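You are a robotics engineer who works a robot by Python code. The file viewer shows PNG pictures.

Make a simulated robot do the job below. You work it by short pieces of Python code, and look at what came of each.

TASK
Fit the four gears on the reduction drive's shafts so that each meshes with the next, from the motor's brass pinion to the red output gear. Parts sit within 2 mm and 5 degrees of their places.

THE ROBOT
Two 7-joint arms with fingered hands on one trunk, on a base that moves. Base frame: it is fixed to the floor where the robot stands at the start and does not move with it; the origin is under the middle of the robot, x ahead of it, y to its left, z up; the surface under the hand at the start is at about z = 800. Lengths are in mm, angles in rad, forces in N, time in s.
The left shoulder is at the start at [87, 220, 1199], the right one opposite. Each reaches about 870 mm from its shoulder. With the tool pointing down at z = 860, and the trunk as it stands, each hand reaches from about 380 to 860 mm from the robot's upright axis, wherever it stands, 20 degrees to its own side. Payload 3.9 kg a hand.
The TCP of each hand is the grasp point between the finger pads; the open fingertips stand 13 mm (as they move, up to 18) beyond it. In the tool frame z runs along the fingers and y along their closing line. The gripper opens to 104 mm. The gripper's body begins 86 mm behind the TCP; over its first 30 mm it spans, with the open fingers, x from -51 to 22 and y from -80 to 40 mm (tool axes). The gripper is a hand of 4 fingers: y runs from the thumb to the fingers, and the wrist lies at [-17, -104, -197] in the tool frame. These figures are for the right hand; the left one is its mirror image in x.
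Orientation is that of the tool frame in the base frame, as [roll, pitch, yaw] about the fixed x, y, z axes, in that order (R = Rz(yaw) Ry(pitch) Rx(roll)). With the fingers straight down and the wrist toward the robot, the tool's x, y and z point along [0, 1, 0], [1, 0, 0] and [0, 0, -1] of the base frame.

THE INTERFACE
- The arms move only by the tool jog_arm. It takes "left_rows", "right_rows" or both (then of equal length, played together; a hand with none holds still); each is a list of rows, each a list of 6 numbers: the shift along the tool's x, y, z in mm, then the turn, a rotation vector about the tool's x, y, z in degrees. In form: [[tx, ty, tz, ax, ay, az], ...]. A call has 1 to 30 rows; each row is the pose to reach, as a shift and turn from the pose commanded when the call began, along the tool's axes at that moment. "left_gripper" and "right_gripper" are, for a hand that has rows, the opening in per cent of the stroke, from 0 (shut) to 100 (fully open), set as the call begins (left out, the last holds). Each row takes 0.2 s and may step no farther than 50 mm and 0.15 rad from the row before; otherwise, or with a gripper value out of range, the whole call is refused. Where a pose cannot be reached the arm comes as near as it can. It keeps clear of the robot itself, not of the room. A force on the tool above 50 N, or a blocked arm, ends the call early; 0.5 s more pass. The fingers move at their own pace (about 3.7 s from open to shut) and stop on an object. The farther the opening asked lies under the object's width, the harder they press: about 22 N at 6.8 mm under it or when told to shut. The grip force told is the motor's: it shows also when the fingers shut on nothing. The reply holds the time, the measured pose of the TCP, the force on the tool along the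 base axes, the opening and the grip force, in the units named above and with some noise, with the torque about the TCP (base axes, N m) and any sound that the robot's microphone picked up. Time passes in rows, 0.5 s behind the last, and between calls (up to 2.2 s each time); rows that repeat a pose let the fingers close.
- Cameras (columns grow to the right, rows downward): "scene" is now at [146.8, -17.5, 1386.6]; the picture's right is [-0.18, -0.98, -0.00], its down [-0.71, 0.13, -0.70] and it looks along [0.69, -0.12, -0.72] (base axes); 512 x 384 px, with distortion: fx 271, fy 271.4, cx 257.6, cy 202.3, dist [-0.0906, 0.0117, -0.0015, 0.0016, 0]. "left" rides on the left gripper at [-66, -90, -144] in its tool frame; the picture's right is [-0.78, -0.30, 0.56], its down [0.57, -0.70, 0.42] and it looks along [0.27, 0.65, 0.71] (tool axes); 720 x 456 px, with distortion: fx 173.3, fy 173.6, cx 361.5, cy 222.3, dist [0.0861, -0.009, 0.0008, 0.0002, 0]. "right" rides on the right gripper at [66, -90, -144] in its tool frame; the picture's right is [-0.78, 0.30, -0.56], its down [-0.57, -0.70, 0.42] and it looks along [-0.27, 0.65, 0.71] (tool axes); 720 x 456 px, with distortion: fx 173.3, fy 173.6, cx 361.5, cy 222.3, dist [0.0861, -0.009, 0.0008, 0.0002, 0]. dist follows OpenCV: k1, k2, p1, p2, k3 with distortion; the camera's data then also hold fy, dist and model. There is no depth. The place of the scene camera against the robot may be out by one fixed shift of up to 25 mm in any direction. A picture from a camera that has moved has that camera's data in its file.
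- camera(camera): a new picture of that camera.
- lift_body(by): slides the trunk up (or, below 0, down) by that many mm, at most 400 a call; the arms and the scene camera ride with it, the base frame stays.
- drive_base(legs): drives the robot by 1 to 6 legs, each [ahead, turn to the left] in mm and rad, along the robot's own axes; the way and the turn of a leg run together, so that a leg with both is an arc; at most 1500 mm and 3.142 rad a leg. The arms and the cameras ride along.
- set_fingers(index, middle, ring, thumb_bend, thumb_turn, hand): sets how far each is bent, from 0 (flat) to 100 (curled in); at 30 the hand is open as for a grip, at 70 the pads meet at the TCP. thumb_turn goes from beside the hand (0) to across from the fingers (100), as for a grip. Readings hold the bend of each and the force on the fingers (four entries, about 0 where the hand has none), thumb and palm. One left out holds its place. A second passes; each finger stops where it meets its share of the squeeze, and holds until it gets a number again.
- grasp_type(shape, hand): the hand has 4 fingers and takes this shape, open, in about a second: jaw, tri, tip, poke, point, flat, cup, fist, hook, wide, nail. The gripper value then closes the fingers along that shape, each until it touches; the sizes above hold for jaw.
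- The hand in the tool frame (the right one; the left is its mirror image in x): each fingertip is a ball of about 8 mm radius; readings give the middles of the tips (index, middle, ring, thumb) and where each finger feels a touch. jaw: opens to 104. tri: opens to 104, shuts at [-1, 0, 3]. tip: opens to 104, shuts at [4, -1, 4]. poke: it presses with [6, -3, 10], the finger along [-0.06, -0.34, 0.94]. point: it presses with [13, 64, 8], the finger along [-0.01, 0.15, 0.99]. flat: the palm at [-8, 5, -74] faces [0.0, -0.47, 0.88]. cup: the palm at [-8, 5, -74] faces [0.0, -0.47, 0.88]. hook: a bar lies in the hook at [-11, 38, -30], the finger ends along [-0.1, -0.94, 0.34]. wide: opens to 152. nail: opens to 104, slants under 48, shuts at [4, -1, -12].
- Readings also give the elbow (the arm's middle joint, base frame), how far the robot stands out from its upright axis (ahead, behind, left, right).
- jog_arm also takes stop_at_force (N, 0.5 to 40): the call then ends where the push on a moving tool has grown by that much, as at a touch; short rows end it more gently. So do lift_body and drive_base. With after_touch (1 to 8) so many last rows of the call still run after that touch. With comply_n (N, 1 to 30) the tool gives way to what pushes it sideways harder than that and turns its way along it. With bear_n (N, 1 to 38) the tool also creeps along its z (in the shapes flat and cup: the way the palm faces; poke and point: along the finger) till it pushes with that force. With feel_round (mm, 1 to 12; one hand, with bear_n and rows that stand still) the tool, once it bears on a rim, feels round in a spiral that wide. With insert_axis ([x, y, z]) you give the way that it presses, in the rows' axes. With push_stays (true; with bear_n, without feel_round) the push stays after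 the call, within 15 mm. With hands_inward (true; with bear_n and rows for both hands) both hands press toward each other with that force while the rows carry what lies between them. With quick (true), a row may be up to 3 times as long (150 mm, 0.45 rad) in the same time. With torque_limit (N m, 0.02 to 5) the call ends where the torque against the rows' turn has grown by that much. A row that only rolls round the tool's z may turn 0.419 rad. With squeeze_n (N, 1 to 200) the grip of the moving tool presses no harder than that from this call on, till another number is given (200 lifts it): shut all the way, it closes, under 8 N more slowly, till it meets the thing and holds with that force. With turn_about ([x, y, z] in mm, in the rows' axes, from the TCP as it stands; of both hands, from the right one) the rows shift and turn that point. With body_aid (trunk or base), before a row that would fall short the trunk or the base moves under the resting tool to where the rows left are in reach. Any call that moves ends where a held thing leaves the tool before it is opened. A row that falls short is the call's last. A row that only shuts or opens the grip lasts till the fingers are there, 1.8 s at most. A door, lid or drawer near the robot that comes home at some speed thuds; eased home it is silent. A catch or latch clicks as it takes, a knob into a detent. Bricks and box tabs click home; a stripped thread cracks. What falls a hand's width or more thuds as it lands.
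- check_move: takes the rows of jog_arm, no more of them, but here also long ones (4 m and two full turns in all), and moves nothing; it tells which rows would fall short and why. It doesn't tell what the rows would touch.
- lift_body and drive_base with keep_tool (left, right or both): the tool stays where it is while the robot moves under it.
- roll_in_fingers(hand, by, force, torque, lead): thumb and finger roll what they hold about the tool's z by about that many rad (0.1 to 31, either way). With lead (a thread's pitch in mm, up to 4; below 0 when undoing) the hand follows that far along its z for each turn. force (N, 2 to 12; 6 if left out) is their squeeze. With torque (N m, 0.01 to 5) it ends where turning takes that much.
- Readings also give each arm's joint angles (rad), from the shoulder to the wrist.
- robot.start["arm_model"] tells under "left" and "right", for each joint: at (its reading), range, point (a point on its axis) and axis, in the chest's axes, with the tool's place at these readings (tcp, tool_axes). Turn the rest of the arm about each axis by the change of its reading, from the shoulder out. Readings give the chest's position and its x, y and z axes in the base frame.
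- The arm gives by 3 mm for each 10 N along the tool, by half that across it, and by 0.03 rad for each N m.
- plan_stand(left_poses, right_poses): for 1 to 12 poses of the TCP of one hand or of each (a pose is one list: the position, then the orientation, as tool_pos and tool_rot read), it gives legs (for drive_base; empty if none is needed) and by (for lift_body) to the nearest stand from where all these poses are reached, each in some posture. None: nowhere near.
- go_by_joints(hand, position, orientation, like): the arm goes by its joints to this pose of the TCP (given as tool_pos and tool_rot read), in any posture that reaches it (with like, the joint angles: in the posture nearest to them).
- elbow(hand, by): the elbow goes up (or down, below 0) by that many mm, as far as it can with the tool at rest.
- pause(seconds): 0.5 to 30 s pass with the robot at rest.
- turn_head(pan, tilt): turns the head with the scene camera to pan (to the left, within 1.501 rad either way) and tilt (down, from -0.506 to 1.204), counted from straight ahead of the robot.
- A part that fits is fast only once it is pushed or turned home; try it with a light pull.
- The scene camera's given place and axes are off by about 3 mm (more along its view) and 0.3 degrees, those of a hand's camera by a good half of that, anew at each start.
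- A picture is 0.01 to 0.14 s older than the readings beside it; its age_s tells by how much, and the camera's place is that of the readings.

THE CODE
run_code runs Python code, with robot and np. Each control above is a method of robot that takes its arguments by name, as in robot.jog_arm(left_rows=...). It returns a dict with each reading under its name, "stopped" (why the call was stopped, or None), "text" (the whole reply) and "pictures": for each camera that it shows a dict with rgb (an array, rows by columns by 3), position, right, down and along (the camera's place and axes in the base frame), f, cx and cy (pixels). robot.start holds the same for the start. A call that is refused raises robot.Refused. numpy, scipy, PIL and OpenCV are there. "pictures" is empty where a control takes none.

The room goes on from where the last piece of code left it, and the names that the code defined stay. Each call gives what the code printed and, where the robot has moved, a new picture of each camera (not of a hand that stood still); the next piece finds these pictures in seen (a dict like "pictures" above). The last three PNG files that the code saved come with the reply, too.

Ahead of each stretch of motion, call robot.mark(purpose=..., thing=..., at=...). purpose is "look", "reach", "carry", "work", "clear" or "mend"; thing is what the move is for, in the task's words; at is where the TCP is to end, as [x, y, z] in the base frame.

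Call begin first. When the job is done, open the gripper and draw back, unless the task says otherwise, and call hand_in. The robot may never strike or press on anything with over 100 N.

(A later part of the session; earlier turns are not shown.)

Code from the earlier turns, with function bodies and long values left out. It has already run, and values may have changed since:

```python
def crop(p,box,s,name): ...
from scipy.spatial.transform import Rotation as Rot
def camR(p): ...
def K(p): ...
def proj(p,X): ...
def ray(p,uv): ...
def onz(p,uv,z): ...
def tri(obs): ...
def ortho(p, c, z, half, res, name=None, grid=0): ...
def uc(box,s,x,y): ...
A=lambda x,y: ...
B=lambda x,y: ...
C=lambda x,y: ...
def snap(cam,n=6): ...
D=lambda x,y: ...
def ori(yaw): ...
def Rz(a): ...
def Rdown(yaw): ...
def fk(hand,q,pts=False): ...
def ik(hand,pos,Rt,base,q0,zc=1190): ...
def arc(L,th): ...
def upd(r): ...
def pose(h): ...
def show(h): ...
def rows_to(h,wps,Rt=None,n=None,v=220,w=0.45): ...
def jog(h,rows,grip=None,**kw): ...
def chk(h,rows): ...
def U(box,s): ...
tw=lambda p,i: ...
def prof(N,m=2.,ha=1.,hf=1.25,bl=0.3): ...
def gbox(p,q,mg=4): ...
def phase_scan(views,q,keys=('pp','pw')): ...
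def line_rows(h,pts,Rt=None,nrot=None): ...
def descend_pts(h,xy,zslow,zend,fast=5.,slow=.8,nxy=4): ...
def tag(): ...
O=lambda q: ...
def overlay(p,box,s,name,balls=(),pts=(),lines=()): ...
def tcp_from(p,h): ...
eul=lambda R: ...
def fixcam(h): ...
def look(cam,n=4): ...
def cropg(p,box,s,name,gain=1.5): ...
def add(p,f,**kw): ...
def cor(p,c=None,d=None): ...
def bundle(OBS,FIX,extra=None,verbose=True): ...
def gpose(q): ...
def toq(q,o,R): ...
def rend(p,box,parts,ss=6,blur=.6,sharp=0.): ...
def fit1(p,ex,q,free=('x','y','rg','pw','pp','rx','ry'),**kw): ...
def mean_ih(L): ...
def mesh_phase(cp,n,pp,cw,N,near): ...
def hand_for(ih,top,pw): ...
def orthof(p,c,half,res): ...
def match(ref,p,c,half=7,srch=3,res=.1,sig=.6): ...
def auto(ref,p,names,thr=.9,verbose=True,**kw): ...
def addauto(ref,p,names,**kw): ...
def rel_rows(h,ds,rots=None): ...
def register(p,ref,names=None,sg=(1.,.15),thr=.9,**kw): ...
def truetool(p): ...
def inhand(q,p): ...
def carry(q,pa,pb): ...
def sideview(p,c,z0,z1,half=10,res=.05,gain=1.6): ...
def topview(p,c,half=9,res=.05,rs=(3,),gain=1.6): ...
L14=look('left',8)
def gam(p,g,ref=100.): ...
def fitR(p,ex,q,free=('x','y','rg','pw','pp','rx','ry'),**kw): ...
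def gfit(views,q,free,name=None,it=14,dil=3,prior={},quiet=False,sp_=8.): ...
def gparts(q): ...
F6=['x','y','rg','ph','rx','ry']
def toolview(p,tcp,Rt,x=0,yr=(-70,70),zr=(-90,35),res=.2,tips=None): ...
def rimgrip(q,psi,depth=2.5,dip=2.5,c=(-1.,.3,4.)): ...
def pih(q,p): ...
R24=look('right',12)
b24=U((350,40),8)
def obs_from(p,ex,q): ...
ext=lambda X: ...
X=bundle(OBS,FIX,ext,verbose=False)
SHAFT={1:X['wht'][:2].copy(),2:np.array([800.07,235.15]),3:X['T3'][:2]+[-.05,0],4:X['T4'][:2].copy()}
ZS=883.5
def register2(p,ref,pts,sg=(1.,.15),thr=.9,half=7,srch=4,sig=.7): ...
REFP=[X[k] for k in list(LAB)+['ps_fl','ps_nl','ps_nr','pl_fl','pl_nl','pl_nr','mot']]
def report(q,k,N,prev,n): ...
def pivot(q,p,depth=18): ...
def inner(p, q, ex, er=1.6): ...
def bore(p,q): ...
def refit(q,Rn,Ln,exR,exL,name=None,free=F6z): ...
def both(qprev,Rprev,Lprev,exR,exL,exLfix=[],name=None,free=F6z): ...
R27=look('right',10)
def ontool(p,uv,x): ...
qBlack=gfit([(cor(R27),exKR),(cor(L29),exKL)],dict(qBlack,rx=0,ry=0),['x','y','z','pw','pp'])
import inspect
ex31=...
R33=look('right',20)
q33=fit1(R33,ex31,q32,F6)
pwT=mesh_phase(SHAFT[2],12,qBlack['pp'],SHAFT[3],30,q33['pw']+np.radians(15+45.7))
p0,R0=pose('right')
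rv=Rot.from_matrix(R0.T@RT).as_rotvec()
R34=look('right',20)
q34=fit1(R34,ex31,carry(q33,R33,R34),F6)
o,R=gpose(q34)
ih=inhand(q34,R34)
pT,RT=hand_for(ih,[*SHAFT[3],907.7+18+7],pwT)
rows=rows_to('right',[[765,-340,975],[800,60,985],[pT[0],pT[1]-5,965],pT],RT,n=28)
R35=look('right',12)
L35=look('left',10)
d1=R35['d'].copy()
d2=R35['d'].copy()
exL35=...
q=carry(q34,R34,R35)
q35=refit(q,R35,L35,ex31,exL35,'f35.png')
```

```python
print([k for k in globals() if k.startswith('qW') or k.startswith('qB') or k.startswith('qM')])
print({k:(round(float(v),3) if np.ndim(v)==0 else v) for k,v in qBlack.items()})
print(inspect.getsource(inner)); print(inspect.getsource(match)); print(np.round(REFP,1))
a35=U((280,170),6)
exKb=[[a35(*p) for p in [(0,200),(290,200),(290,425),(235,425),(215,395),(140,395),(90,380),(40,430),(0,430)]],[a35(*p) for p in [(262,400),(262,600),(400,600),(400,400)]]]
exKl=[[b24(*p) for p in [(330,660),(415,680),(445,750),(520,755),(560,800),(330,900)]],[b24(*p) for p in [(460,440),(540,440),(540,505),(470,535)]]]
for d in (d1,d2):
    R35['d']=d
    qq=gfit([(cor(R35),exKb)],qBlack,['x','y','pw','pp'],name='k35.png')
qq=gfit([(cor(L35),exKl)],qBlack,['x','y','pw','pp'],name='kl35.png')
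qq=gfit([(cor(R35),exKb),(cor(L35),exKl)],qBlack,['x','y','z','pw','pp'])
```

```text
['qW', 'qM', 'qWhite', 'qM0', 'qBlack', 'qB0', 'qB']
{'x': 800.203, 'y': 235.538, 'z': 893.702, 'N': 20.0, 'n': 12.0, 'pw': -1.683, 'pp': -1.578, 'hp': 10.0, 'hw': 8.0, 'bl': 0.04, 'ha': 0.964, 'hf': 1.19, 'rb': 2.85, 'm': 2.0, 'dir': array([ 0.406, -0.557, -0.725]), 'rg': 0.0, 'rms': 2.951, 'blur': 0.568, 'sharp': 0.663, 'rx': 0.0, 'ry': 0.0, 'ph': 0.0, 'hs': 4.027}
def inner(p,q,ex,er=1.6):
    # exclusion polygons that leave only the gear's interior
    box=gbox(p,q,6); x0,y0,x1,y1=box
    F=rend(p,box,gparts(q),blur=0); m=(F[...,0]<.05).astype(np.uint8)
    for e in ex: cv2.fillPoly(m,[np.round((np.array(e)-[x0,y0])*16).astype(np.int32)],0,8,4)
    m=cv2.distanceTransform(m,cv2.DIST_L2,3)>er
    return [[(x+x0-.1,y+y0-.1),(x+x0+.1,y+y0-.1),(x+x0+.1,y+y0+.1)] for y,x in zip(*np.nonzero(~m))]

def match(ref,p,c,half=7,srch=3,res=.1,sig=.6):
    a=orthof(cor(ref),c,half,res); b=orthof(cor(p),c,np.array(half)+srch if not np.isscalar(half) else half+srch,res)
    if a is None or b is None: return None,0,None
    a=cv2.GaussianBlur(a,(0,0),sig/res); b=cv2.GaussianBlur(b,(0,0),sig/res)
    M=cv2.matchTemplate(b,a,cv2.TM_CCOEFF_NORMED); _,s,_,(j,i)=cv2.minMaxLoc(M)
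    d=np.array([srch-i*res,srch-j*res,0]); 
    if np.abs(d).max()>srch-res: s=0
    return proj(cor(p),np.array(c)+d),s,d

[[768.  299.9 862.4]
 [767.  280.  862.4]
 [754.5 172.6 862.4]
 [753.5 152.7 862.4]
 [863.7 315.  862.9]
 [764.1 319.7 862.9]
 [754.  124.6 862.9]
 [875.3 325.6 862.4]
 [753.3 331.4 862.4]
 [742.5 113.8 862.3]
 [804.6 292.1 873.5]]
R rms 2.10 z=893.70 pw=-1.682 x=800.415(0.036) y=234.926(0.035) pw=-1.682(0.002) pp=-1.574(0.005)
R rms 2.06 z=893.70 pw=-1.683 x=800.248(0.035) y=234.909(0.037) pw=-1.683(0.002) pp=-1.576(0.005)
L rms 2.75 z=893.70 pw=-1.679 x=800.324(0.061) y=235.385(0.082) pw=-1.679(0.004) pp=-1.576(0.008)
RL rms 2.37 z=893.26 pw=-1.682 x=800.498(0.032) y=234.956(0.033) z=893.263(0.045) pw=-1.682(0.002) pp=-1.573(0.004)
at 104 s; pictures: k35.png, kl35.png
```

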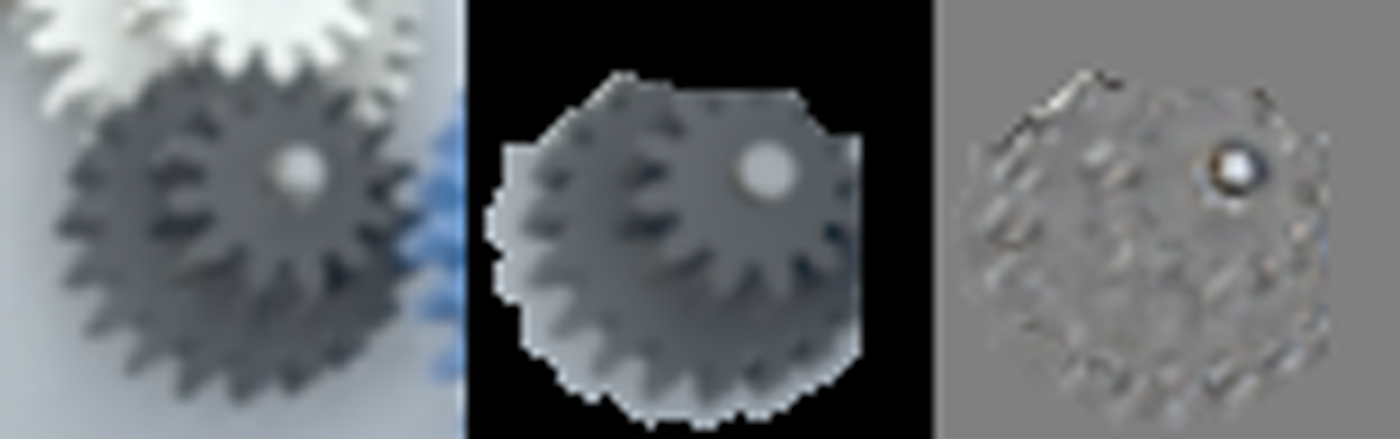

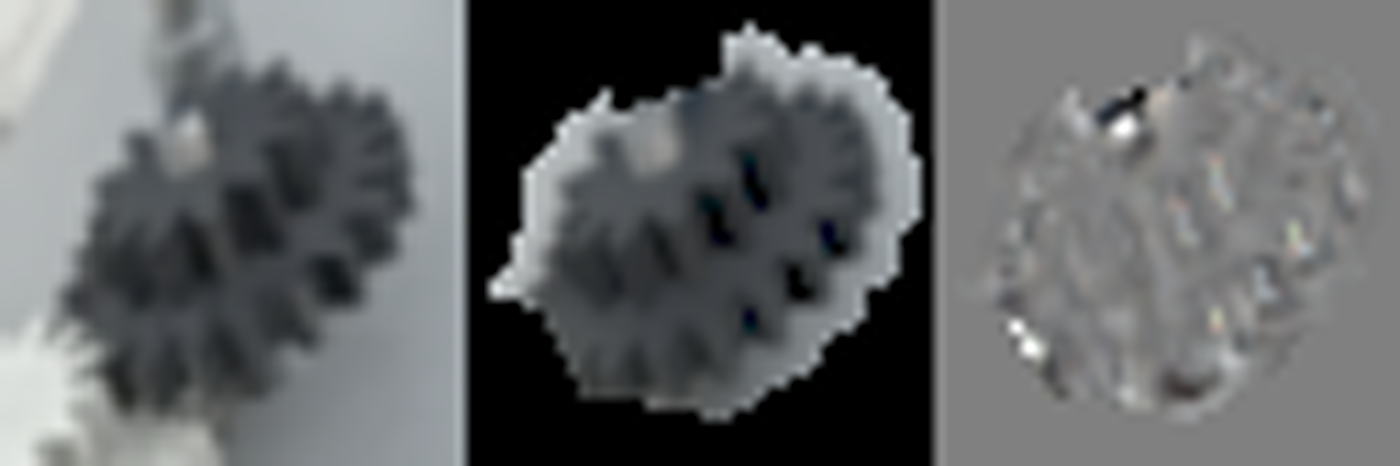

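```python
R35['d']=d2; qBlack['pp']=-1.576
def corr(q,p,k,N,prev,n,over,nr=5,bias=(0,0),gain=1.,tilt=1.,**kw):
    o,R=gpose(q); H=q['hp']+q['hw']; b=o-H*R[:,2]
    d=np.r_[gain*(SHAFT[k]+np.array(bias)-b[:2]),ZS+4.1+10*(k-1)+over-b[2]]
    w=tilt*np.cross(R[:,2],[0,0,1.])+[0,0,mesh_phase(SHAFT[k-1],n,prev['pp'],SHAFT[k],N,q['pw'])-q['pw']]
    us=[.5-.5*np.cos(np.pi*i/nr) for i in range(1,nr+1)]
    print('move',d.round(2),np.degrees(w).round(2))
    return jog('right',rel_rows('right',[d*u for u in us],[w*u for u in us]),turn_about=pivot(q,p,H),**kw)
r=corr(q35,R35,3,30,qBlack,12,3.5,stop_at_force=3)
show('right')
q36,R36,L36,exL36=both(q35,R35,L35,ex31,exL35[:2],[exL35[2]],'f36.png')
report(q36,3,30,qBlack,12)
```

```text
move [ 4.84  0.05 -5.89] [-0.15  0.25  0.7 ]
stopped: None | t 105.1
  tool_pos [824.3, 193.4, 914.4]
  tool_rot [3.132, -0.015, 1.888]
  wrist_force [-1.1, -0.1, -0.4]
  moment [0.01, -0.02, -0.02]
  grip_width 21.3
  gripper_force 6.6
  bend [72.0, 100.0, 100.0, 50.0, 100.0]
  finger forces [6.6, 0.0, 0.1, 0.1, 6.7, 0.1]
  fingertips [[9.3, 17.2, -11.9], [-10.8, -2.0, -56.9], [-29.7, -3.8, -64.7], [0.8, -19.8, -13.0]]
  joint angles [0.808, 0.48, -0.826, 1.614, 0.384, -1.395, 1.005]
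  right_touch [[6.7, 11.7, -9.7], None, None, [2.4, -15.4, -13.6]]
  right joints allow a turn about the tool's z of [1.571, -1.92]
  chest [186.8, 30.3, 1191.3]
reg R 11 pts [ 0.761  0.336  0.334  0.037  0.05  -0.039] median px 0.05
reg L 10 pts [ 0.481  0.105 -0.214  0.081  0.025 -0.032] median px 0.06
carried [821.381 197.013 929.048] -0.007 -0.005 1.106
RL rms 1.94 z=929.10 pw=1.107 x=821.348(0.046) y=196.984(0.038) z=929.098(0.054) ph=0.000(0.003) rx=-0.009(0.004) ry=-0.002(0.004)
   in tool [  5.346  -1.617 -14.729] axis [ 0.025  0.009 -1.   ] turn 44.72 tip depth under top [  2.6 -41.7   2. ]
bore (array([821.19 , 197.111, 929.22 ]), [array([ 0.032, -0.048]), array([0.042, 0.005])])
bottom [821.391 196.819 911.098] to shaft [-1.672  1.06 ] over tip 3.50 over seat 25.60 turn deg -0.39
at 105 s; pictures: scene, right, f36.png
```

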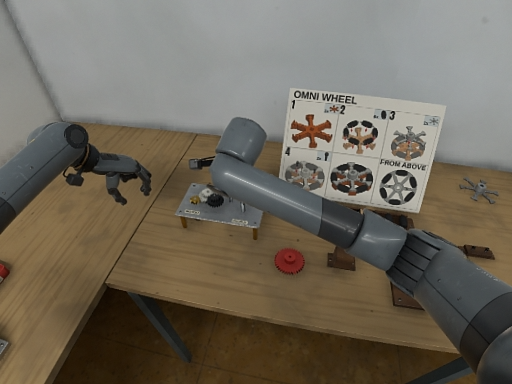

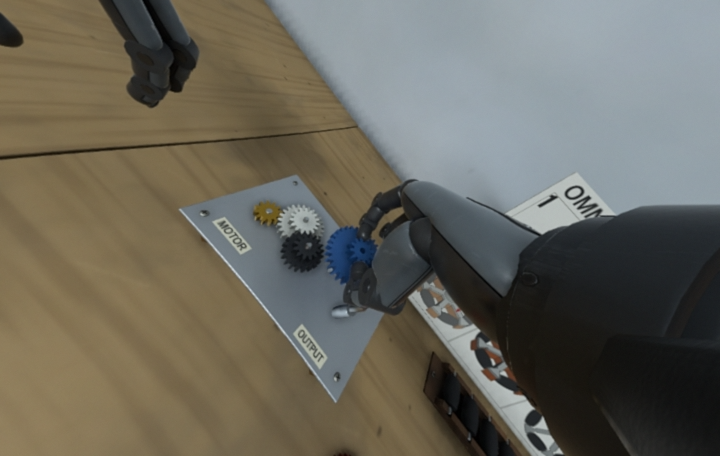

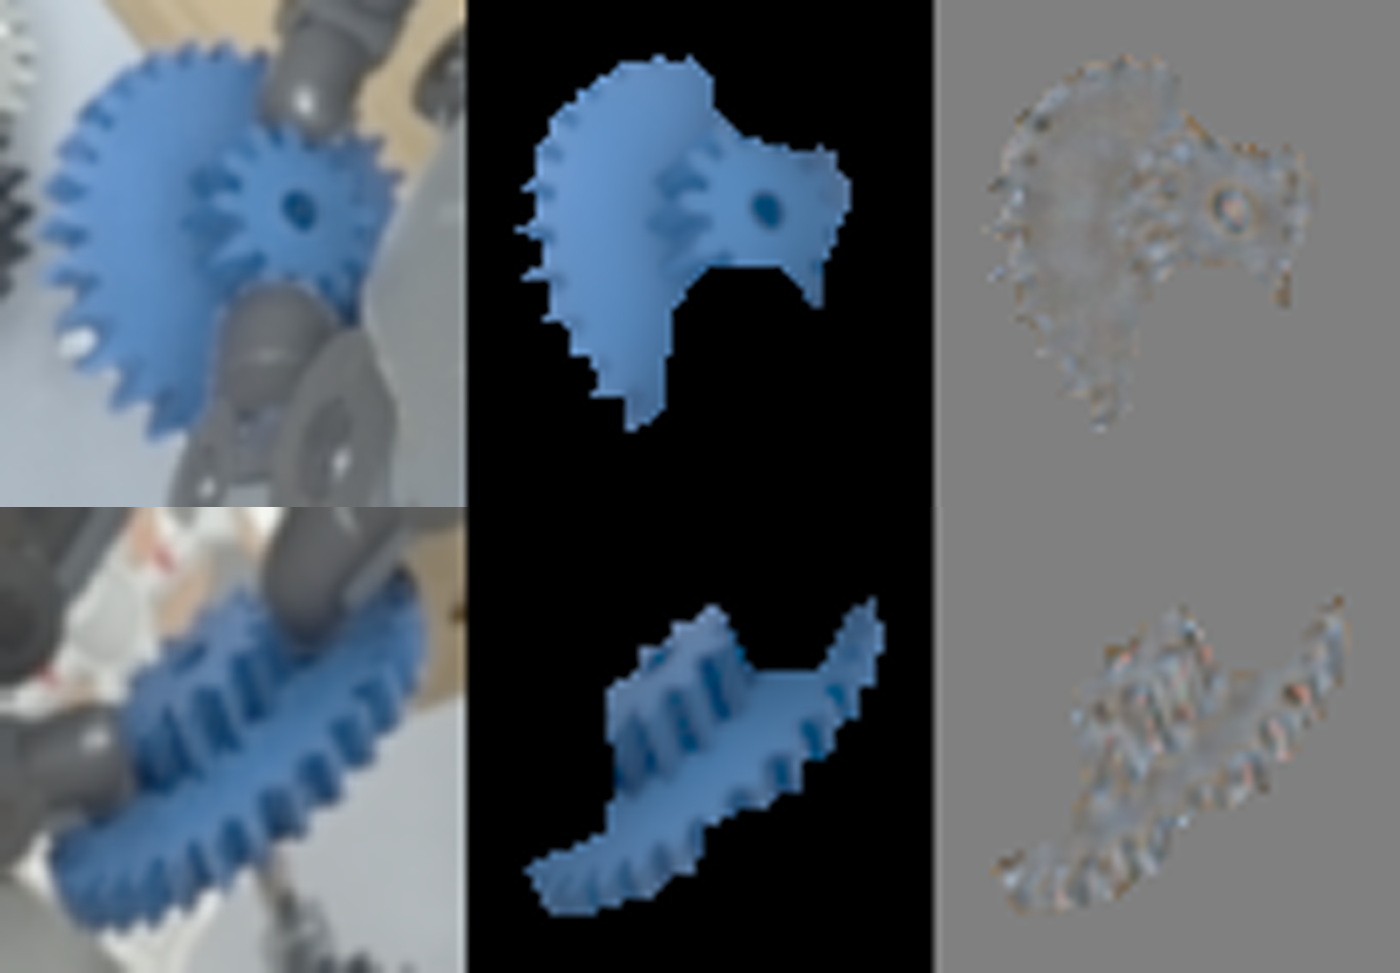

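```python
d=np.array([-1.2,0.75,-2.1])
r=jog('right',rel_rows('right',[d*u for u in (.3,.7,1)]),stop_at_force=3)
show('right')
q37,R37,L37,exL37=both(q36,R36,L36,ex31,exL36,[],'f37.png')
report(q37,3,30,qBlack,12)
```

```text
stopped: None | t 105.9
  tool_pos [823.2, 194.5, 912.4]
  tool_rot [3.132, -0.015, 1.888]
  wrist_force [-0.4, -1.0, -0.8]
  moment [0.0, -0.01, 0.03]
  grip_width 21.3
  gripper_force 5.7
  bend [72.0, 100.0, 100.0, 50.0, 100.0]
  finger forces [6.6, 0.0, 0.0, 0.1, 6.8, 0.1]
  fingertips [[9.3, 17.2, -11.9], [-10.8, -2.0, -56.9], [-29.7, -3.8, -64.7], [0.8, -19.8, -13.0]]
  joint angles [0.805, 0.476, -0.829, 1.614, 0.379, -1.391, 1.009]
  right_touch [[7.3, 12.4, -8.6], None, None, [1.8, -15.1, -13.0]]
  right joints allow a turn about the tool's z of [1.571, -2.094]
  chest [186.8, 30.4, 1191.3]
reg R 11 pts [ 0.796  0.864  0.843  0.045  0.036 -0.085] median px 0.04
reg L 10 pts [ 0.27   0.181 -0.229  0.069 -0.011 -0.016] median px 0.04
carried [820.364 197.613 926.525] -0.009 -0.003 1.106
RL rms 2.14 z=926.68 pw=1.099 x=820.226(0.054) y=197.635(0.041) z=926.681(0.063) ph=0.000(0.003) rx=-0.015(0.004) ry=-0.002(0.005)
   in tool [  5.412  -1.74  -14.885] axis [ 0.031  0.012 -0.999] turn 45.12 tip depth under top [  2.6 -41.5   2.2]
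bore (array([820.166, 197.736, 926.677]), [array([ 0.021, -0.03 ]), array([0.026, 0.003])])
bottom [820.262 197.36  908.683] to shaft [-0.543  0.519] over tip 1.08 over seat 23.18 turn deg 0.05
at 106 s; pictures: scene, f37.png
```

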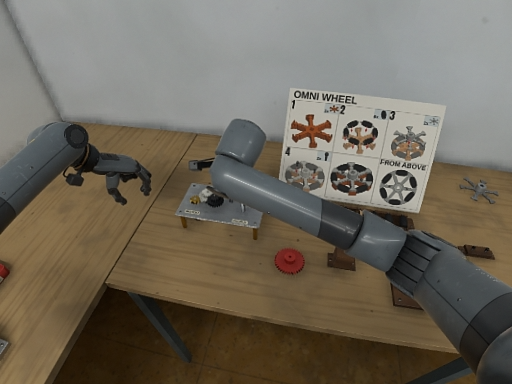

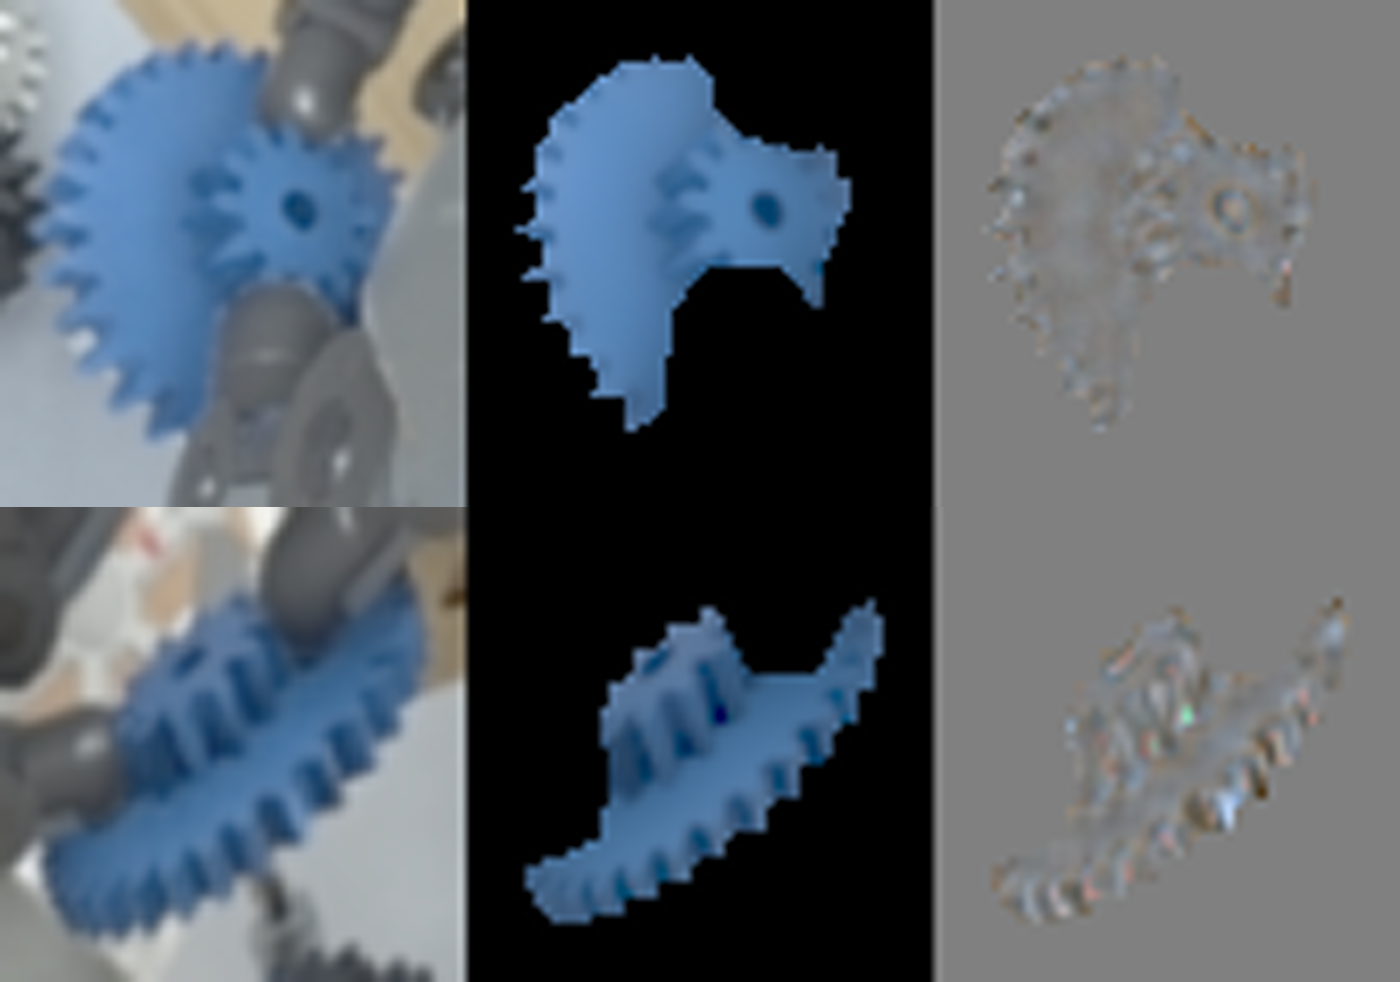

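```python
zs=[.1,.3,.6,1.0,1.4,1.8,2.3,2.9,3.6,4.4]+list(np.linspace(5.3,23.6,20))
ds=[[-.45*min(1,(i+1)/2),.35*min(1,(i+1)/2),-z] for i,z in enumerate(zs)]
r=jog('right',rel_rows('right',ds),stop_at_force=2.5)
show('right')
q38,R38,L38,exL38=both(q37,R37,L37,ex31,exL37,[],'f38.png')
report(q38,3,30,qBlack,12)
cropg(L38,(350,40,470,180),8,'l38.png',1.3)
```

```text
stopped: stopped in row 23 (right hand): the force on the tool changed by as much as was asked; the commanded pose now lies on the row's line, as far along as the tool got | t 111.1
  tool_pos [822.9, 194.0, 896.0]
  tool_rot [3.134, -0.015, 1.888]
  wrist_force [0.6, -1.0, -1.1]
  moment [-0.02, 0.04, -0.01]
  grip_width 21.3
  gripper_force 5.6
  bend [72.0, 100.0, 100.0, 50.0, 100.0]
  finger forces [8.1, 0.0, 0.0, 0.0, 7.1, 0.0]
  fingertips [[9.3, 17.2, -11.9], [-10.8, -2.0, -56.9], [-29.7, -3.8, -64.7], [0.4, -21.2, -12.3]]
  joint angles [0.785, 0.469, -0.843, 1.595, 0.36, -1.363, 1.014]
  right_touch [[6.3, 12.1, -7.7], None, None, [2.8, -15.4, -11.5]]
  right joints allow a turn about the tool's z of [1.745, -1.92]
  stopped in row 23 (right hand) the force on the tool changed by as much as was asked; the commanded pose now lies on the row's line, as far along as the tool got
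  chest [187.0, 30.4, 1191.2]
reg R 11 pts [ 1.067  0.037  0.043  0.064  0.156 -0.127] median px 0.06
reg L 10 pts [ 0.31   0.128 -0.163  0.074 -0.002 -0.022] median px 0.06
carried [819.708 197.822 911.145] -0.015 0.002 1.1
RL rms 1.93 z=911.01 pw=1.100 x=819.149(0.046) y=197.726(0.037) z=911.011(0.051) ph=0.000(0.002) rx=-0.004(0.004) ry=-0.029(0.004)
   in tool [  5.492  -2.302 -14.752] axis [ 0.031 -0.021 -0.999] turn 45.06 tip depth under top [  3.1 -41.6   2.2]
bore (array([819.155, 197.873, 911.13 ]), [array([-0.021,  0.028]), array([-0.024, -0.004])])
bottom [819.676 197.648 893.018] to shaft [0.043 0.231] over tip -14.58 over seat 7.52 turn deg -0.01
at 111 s; pictures: scene, right, f38.png, l38.png
```

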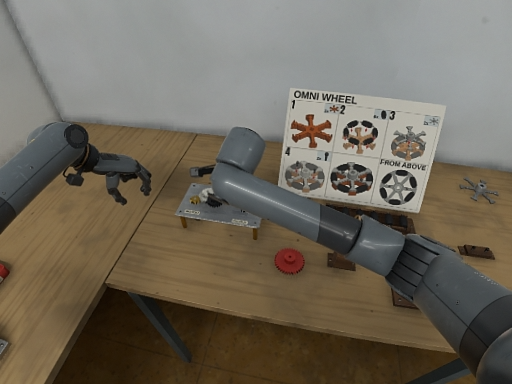

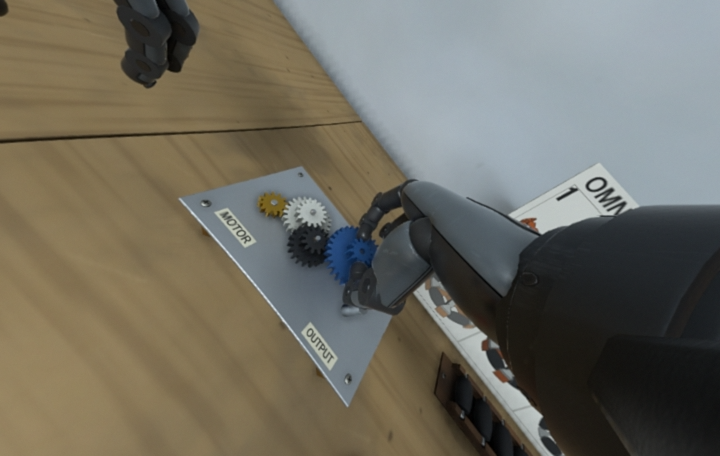

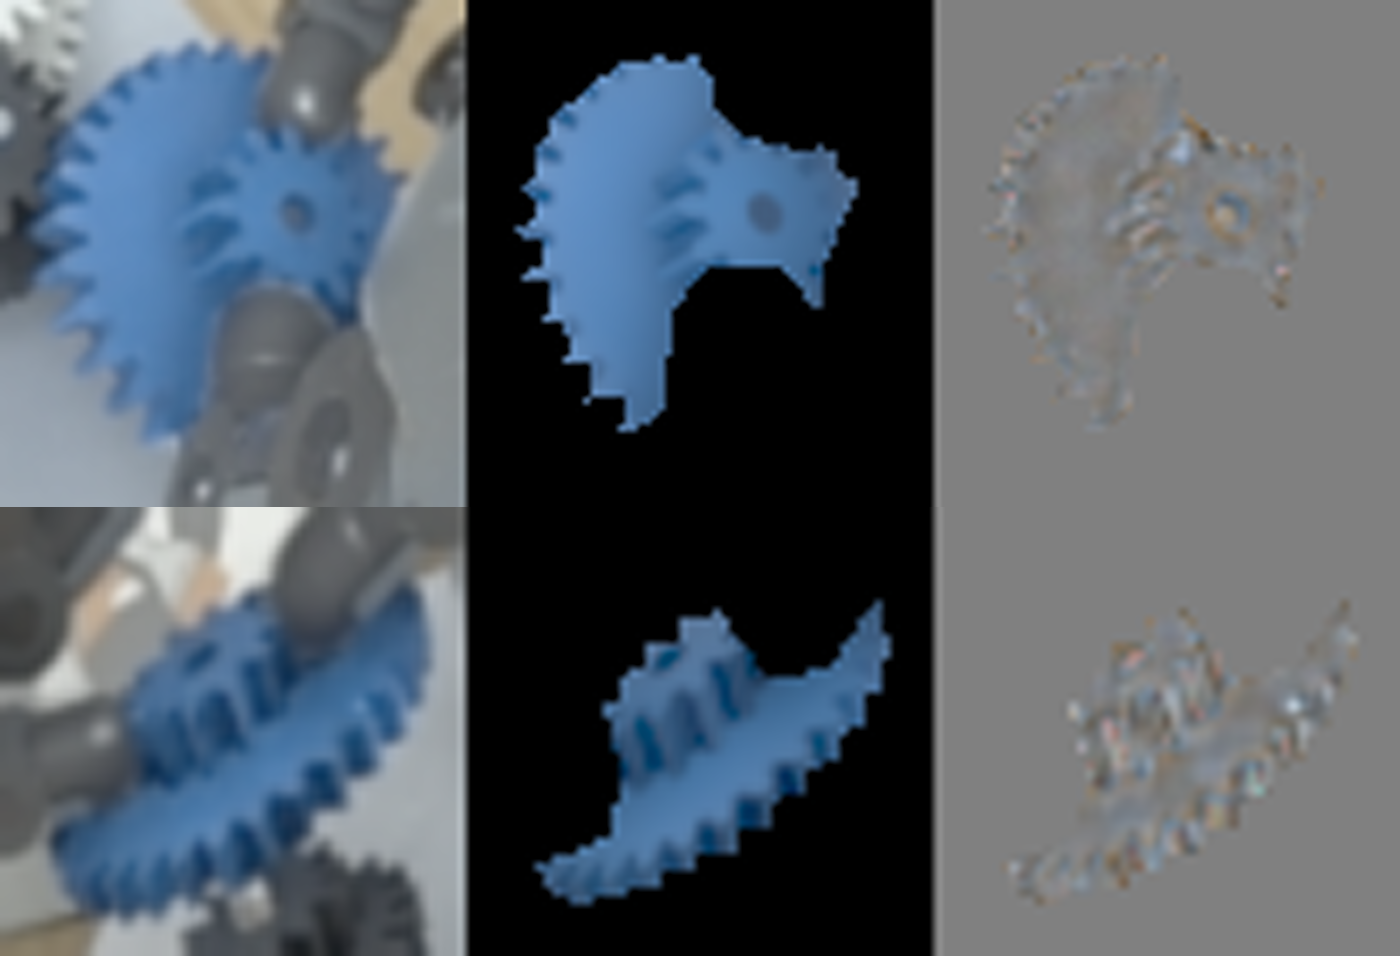

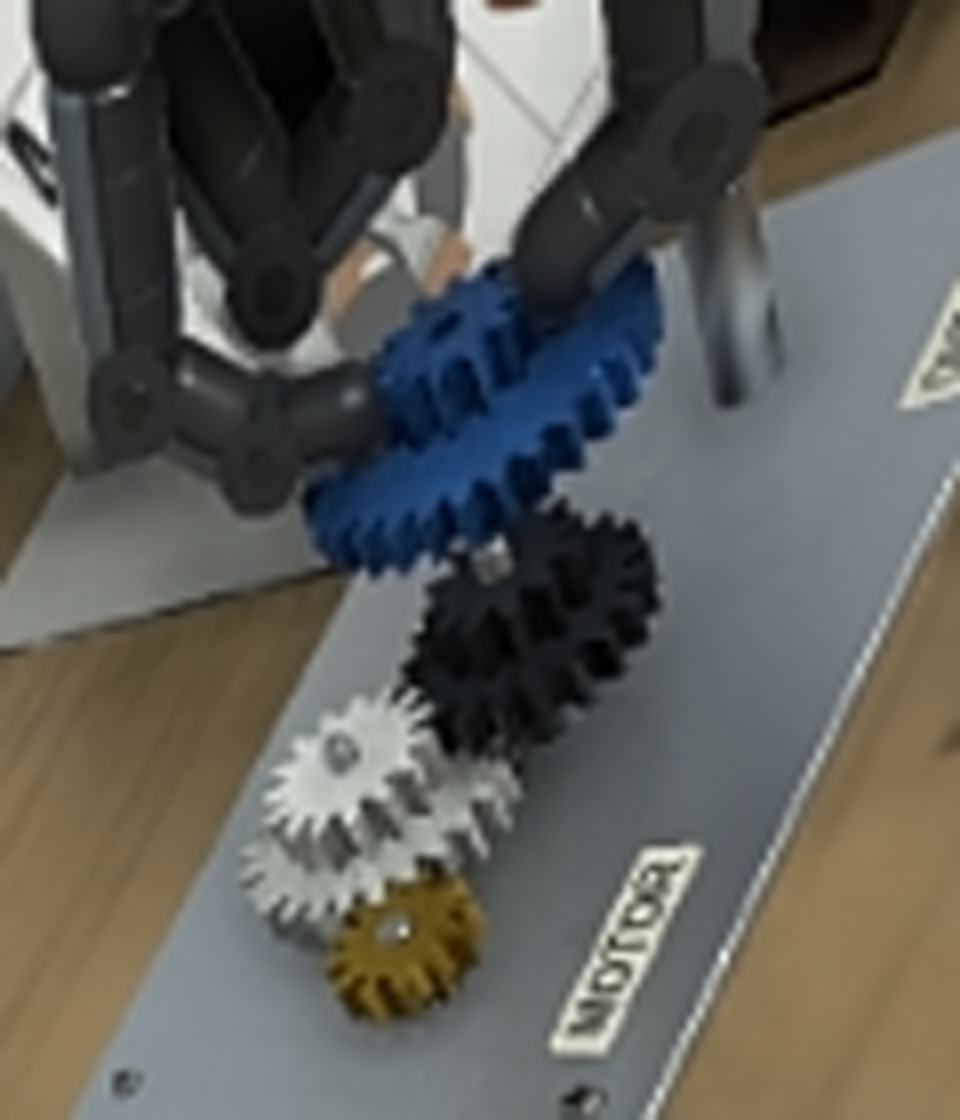

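```python
cropg(R38,(280,200,400,330),8,'r38.png',1.3)
Pj,res=tri([(cor(R38),a35(411,727)),(cor(L38),b24(707,138))])
t,Rt=truetool(R38)
print(Pj,res,'in tool',Rt.T@(Pj-t))
print('shaft4 tip in tool',Rt.T@(np.r_[SHAFT[4],917.7]-t))
print(((proj(cor(R38),np.r_[SHAFT[4],917.7])-[280,200]+.5)*8).round())
```

```text
[779.404 186.203 914.454] [array([-0.447,  0.727]), array([-0.549,  0.085])] in tool [  6.96  -43.639 -18.407]
shaft4 tip in tool [-20.496 -40.931 -22.133]
[787. 834.]
at 111 s; pictures: r38.png
```

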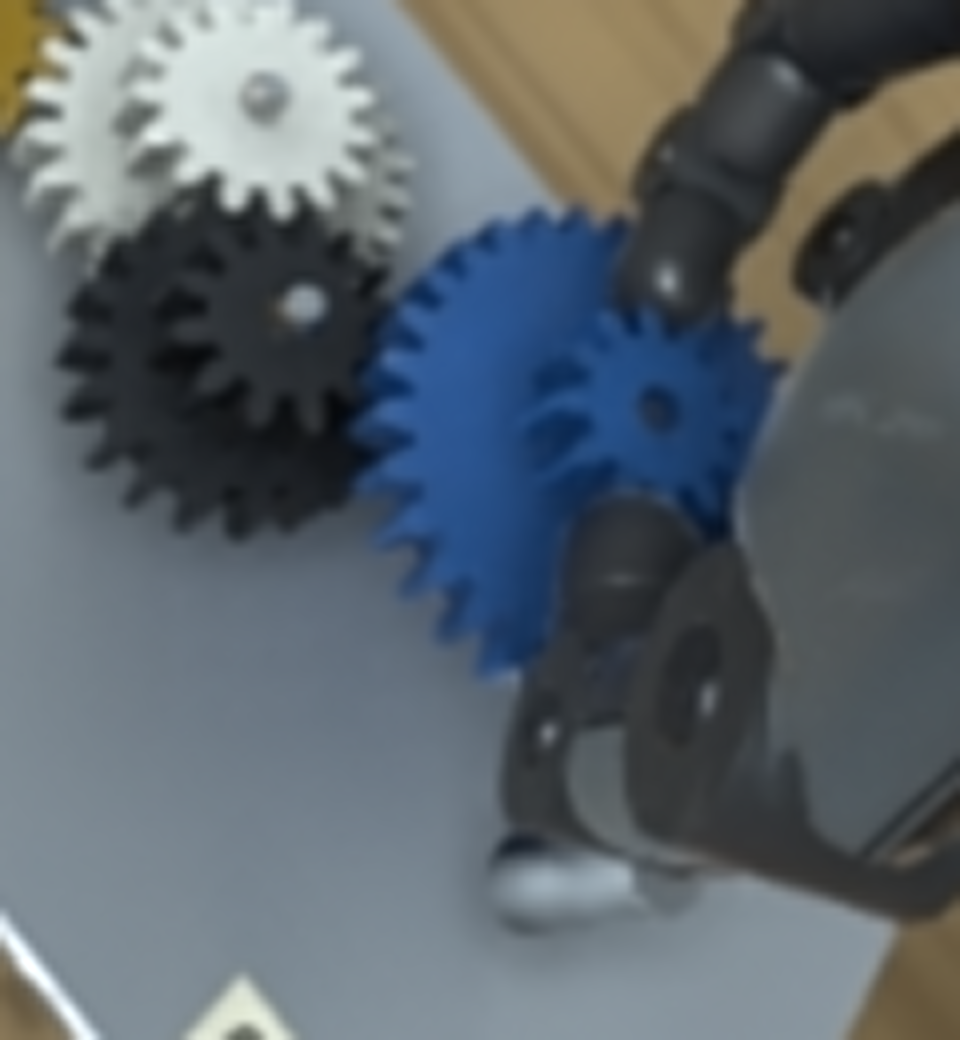

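```python
zs=list(np.linspace(.5,9.5,14))
r=jog('right',rel_rows('right',[[0,0,-z] for z in zs]),stop_at_force=3.5)
show('right')
q39,R39,L39,exL39=both(q38,R38,L38,ex31,exL38,[],'f39.png')
report(q39,3,30,qBlack,12)
cropg(L39,(350,40,470,180),8,'l39.png',1.3)
cropg(R39,(280,200,400,330),8,'r39.png',1.3)
```

```text
stopped: None | t 114.2
  tool_pos [823.5, 194.2, 889.5]
  tool_rot [3.134, -0.015, 1.888]
  wrist_force [-0.3, -0.9, -0.1]
  moment [0.04, 0.03, -0.01]
  grip_width 20.8
  gripper_force 5.5
  bend [72.0, 100.0, 100.0, 50.0, 100.0]
  finger forces [6.5, 0.0, 0.0, 0.0, 6.8, 0.0]
  fingertips [[9.1, 17.4, -10.8], [-10.8, -2.0, -56.9], [-29.7, -3.8, -64.7], [0.3, -20.4, -12.8]]
  joint angles [0.777, 0.466, -0.85, 1.585, 0.349, -1.347, 1.018]
  right_touch [[6.7, 11.6, -8.8], None, None, [1.8, -15.1, -10.6]]
  right joints allow a turn about the tool's z of [1.571, -1.92]
  chest [186.8, 30.4, 1191.3]
reg R 11 pts [-0.426  0.923 -0.176  0.022 -0.074 -0.101] median px 0.03
reg L 10 pts [ 0.283  0.159 -0.121  0.067 -0.007 -0.02 ] median px 0.04
carried [818.816 197.886 903.871] -0.006 -0.033 1.099
RL rms 3.07 z=903.56 pw=1.111 x=819.321(0.078) y=197.590(0.062) z=903.560(0.099) ph=0.000(0.004) rx=-0.003(0.006) ry=-0.017(0.006)
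   in tool [  5.05   -1.915 -14.444] axis [ 0.023 -0.007 -1.   ] turn 44.43 tip depth under top [  3.7 -42.1   1.6]
bore (array([817.68 , 196.162, 905.981]), [array([-1.735,  2.101]), array([-1.787, -0.408])])
bottom [819.624 197.539 885.562] to shaft [0.095 0.34 ] over tip -22.04 over seat 0.06 turn deg -0.59
at 114 s; pictures: scene, right, f39.png, l39.png, r39.png
```

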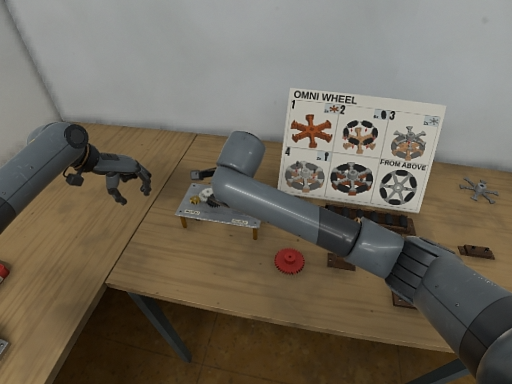

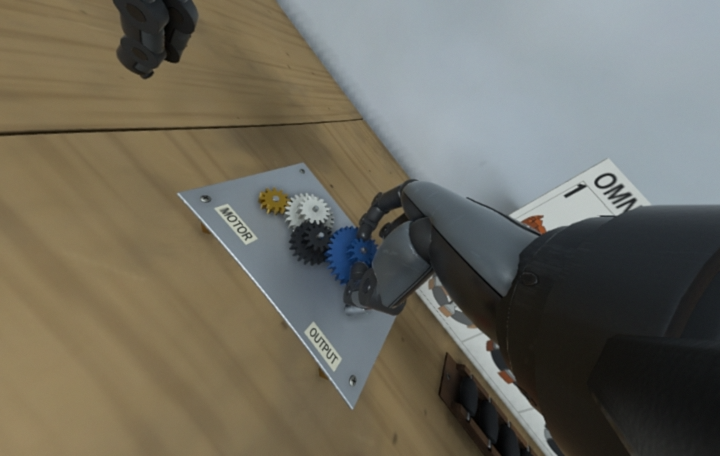

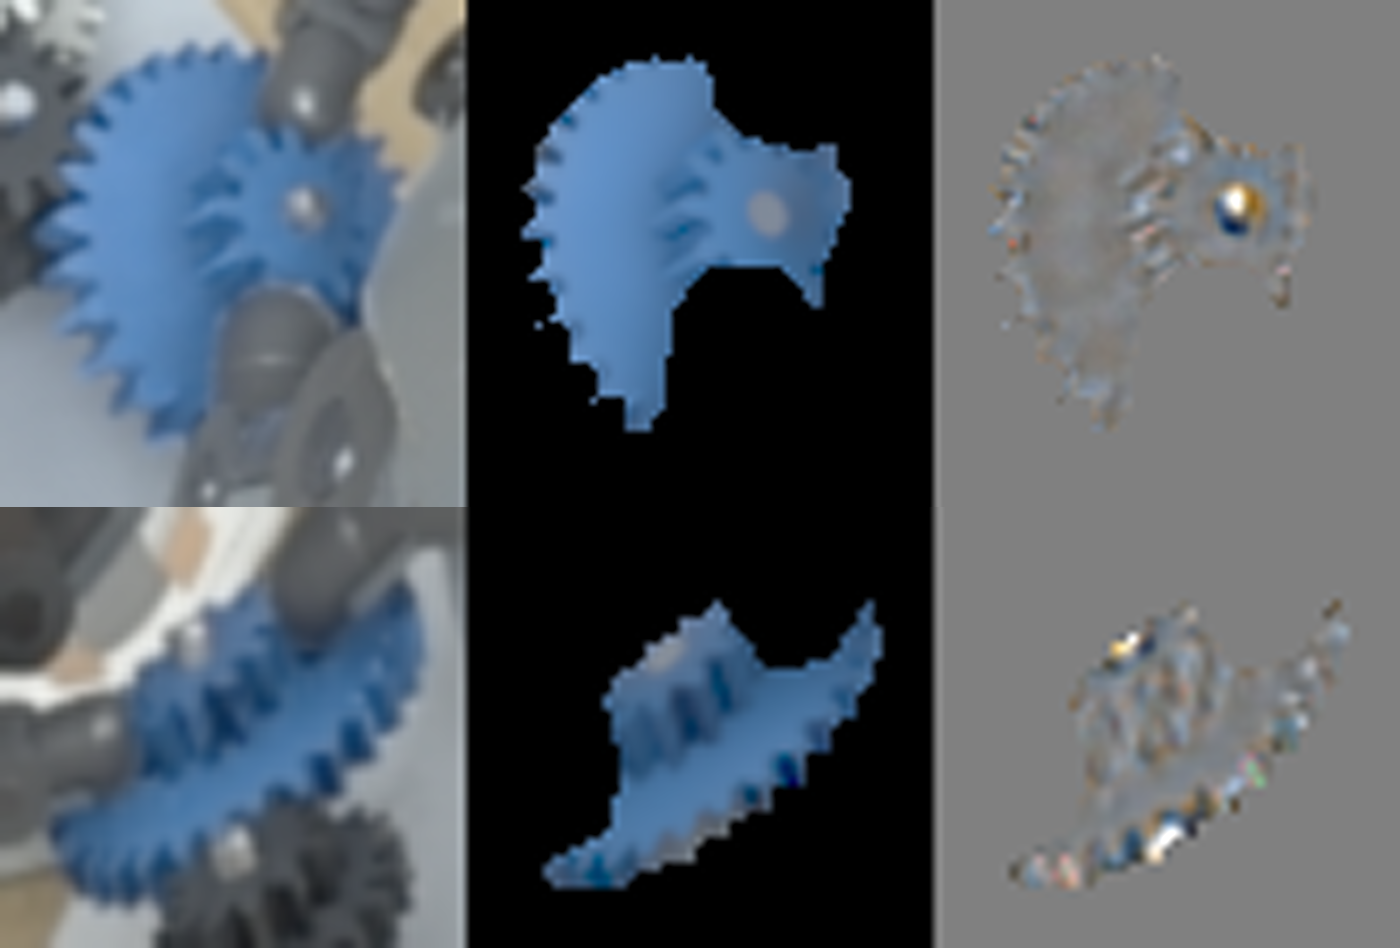

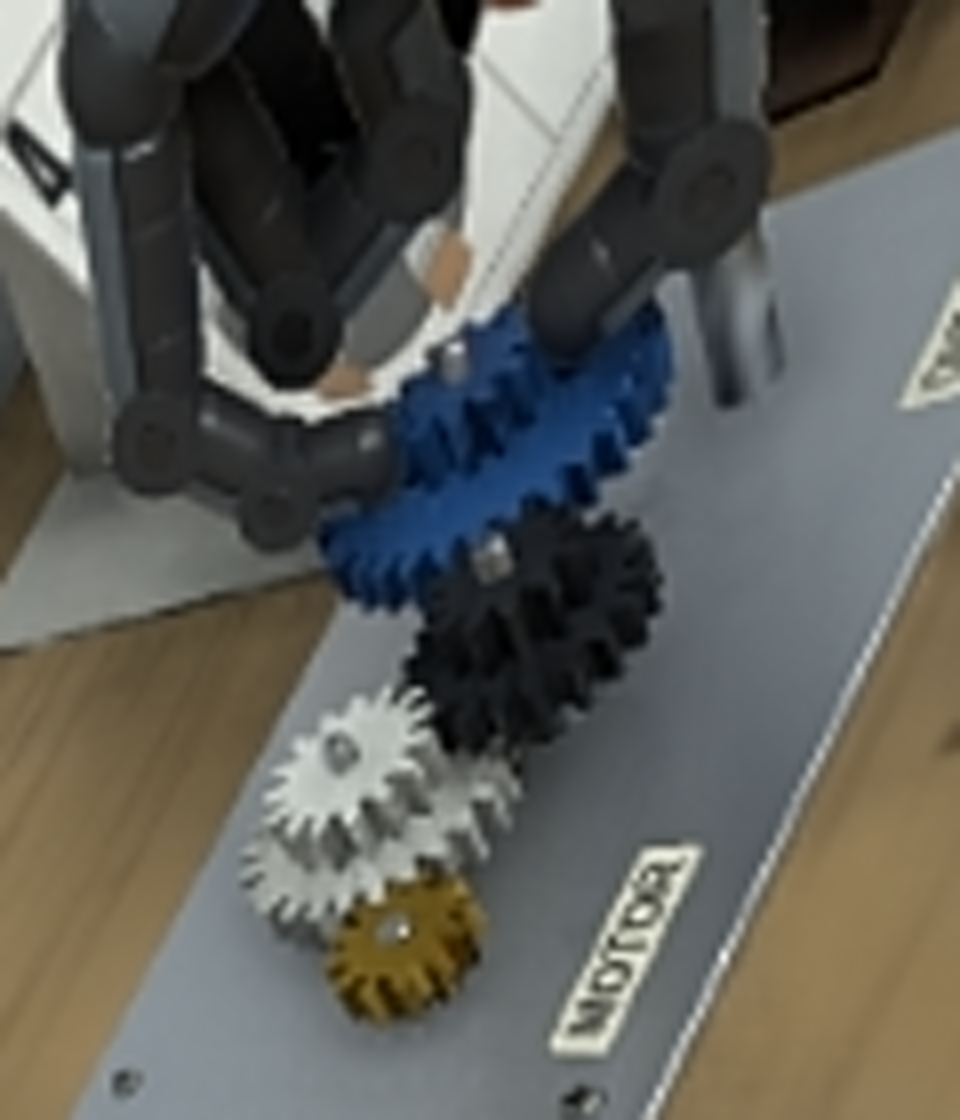

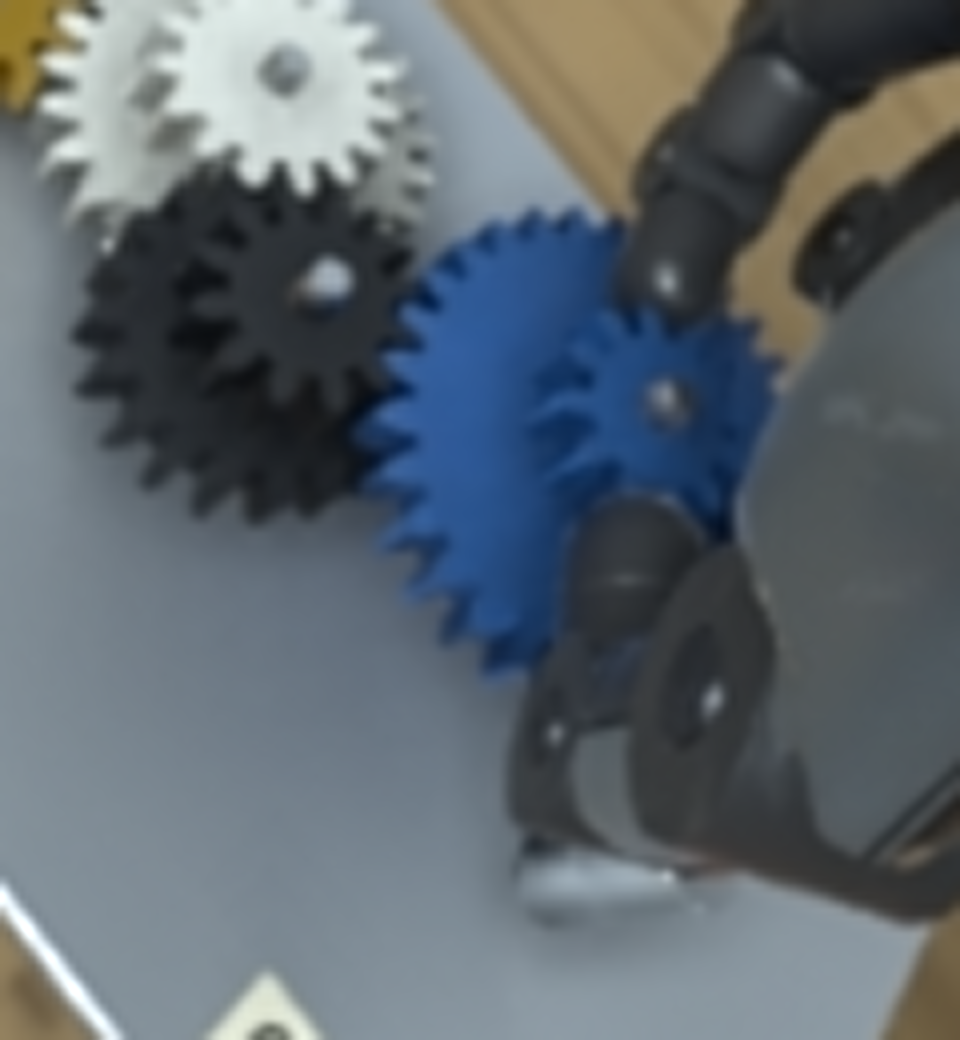

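```python
robot.mark(purpose='clear',thing='blue gear',at=[823,194,945])
zs=[0,.3,.8,1.5,4,10,20,32,44,52,56]
r=jog('right',rel_rows('right',[[0,0,z] for z in zs]),grip=42)
show('right')
R40=look('right',12); L40=look('left',12); S40=look('scene',12)
cropg(L40,(350,40,470,180),8,'l40.png',1.3)
cropg(R40,(260,200,380,330),8,'r40.png',1.3)
cropg(S40,(260,220,380,290),10,'s40.png',1.3)
```

```text
stopped: None | t 118.0
  tool_pos [823.3, 193.6, 944.5]
  tool_rot [3.132, -0.015, 1.888]
  wrist_force [-0.5, 0.6, -0.2]
  moment [0.03, 0.02, -0.01]
  grip_width 43.2
  gripper_force 0.1
  bend [62.0, 93.0, 95.0, 42.0, 100.0]
  finger forces [0.0, 0.0, 0.0, 0.0, 0.0, 0.0]
  fingertips [[9.9, 29.6, -11.5], [-10.5, -3.6, -46.6], [-30.4, -6.9, -54.1], [1.1, -31.1, -13.4]]
  joint angles [0.834, 0.476, -0.785, 1.649, 0.405, -1.461, 0.984]
  right joints allow a turn about the tool's z of [1.047, -2.094]
  chest [186.7, 30.3, 1191.3]
at 118 s; pictures: scene, right, l40.png, r40.png, s40.png
```

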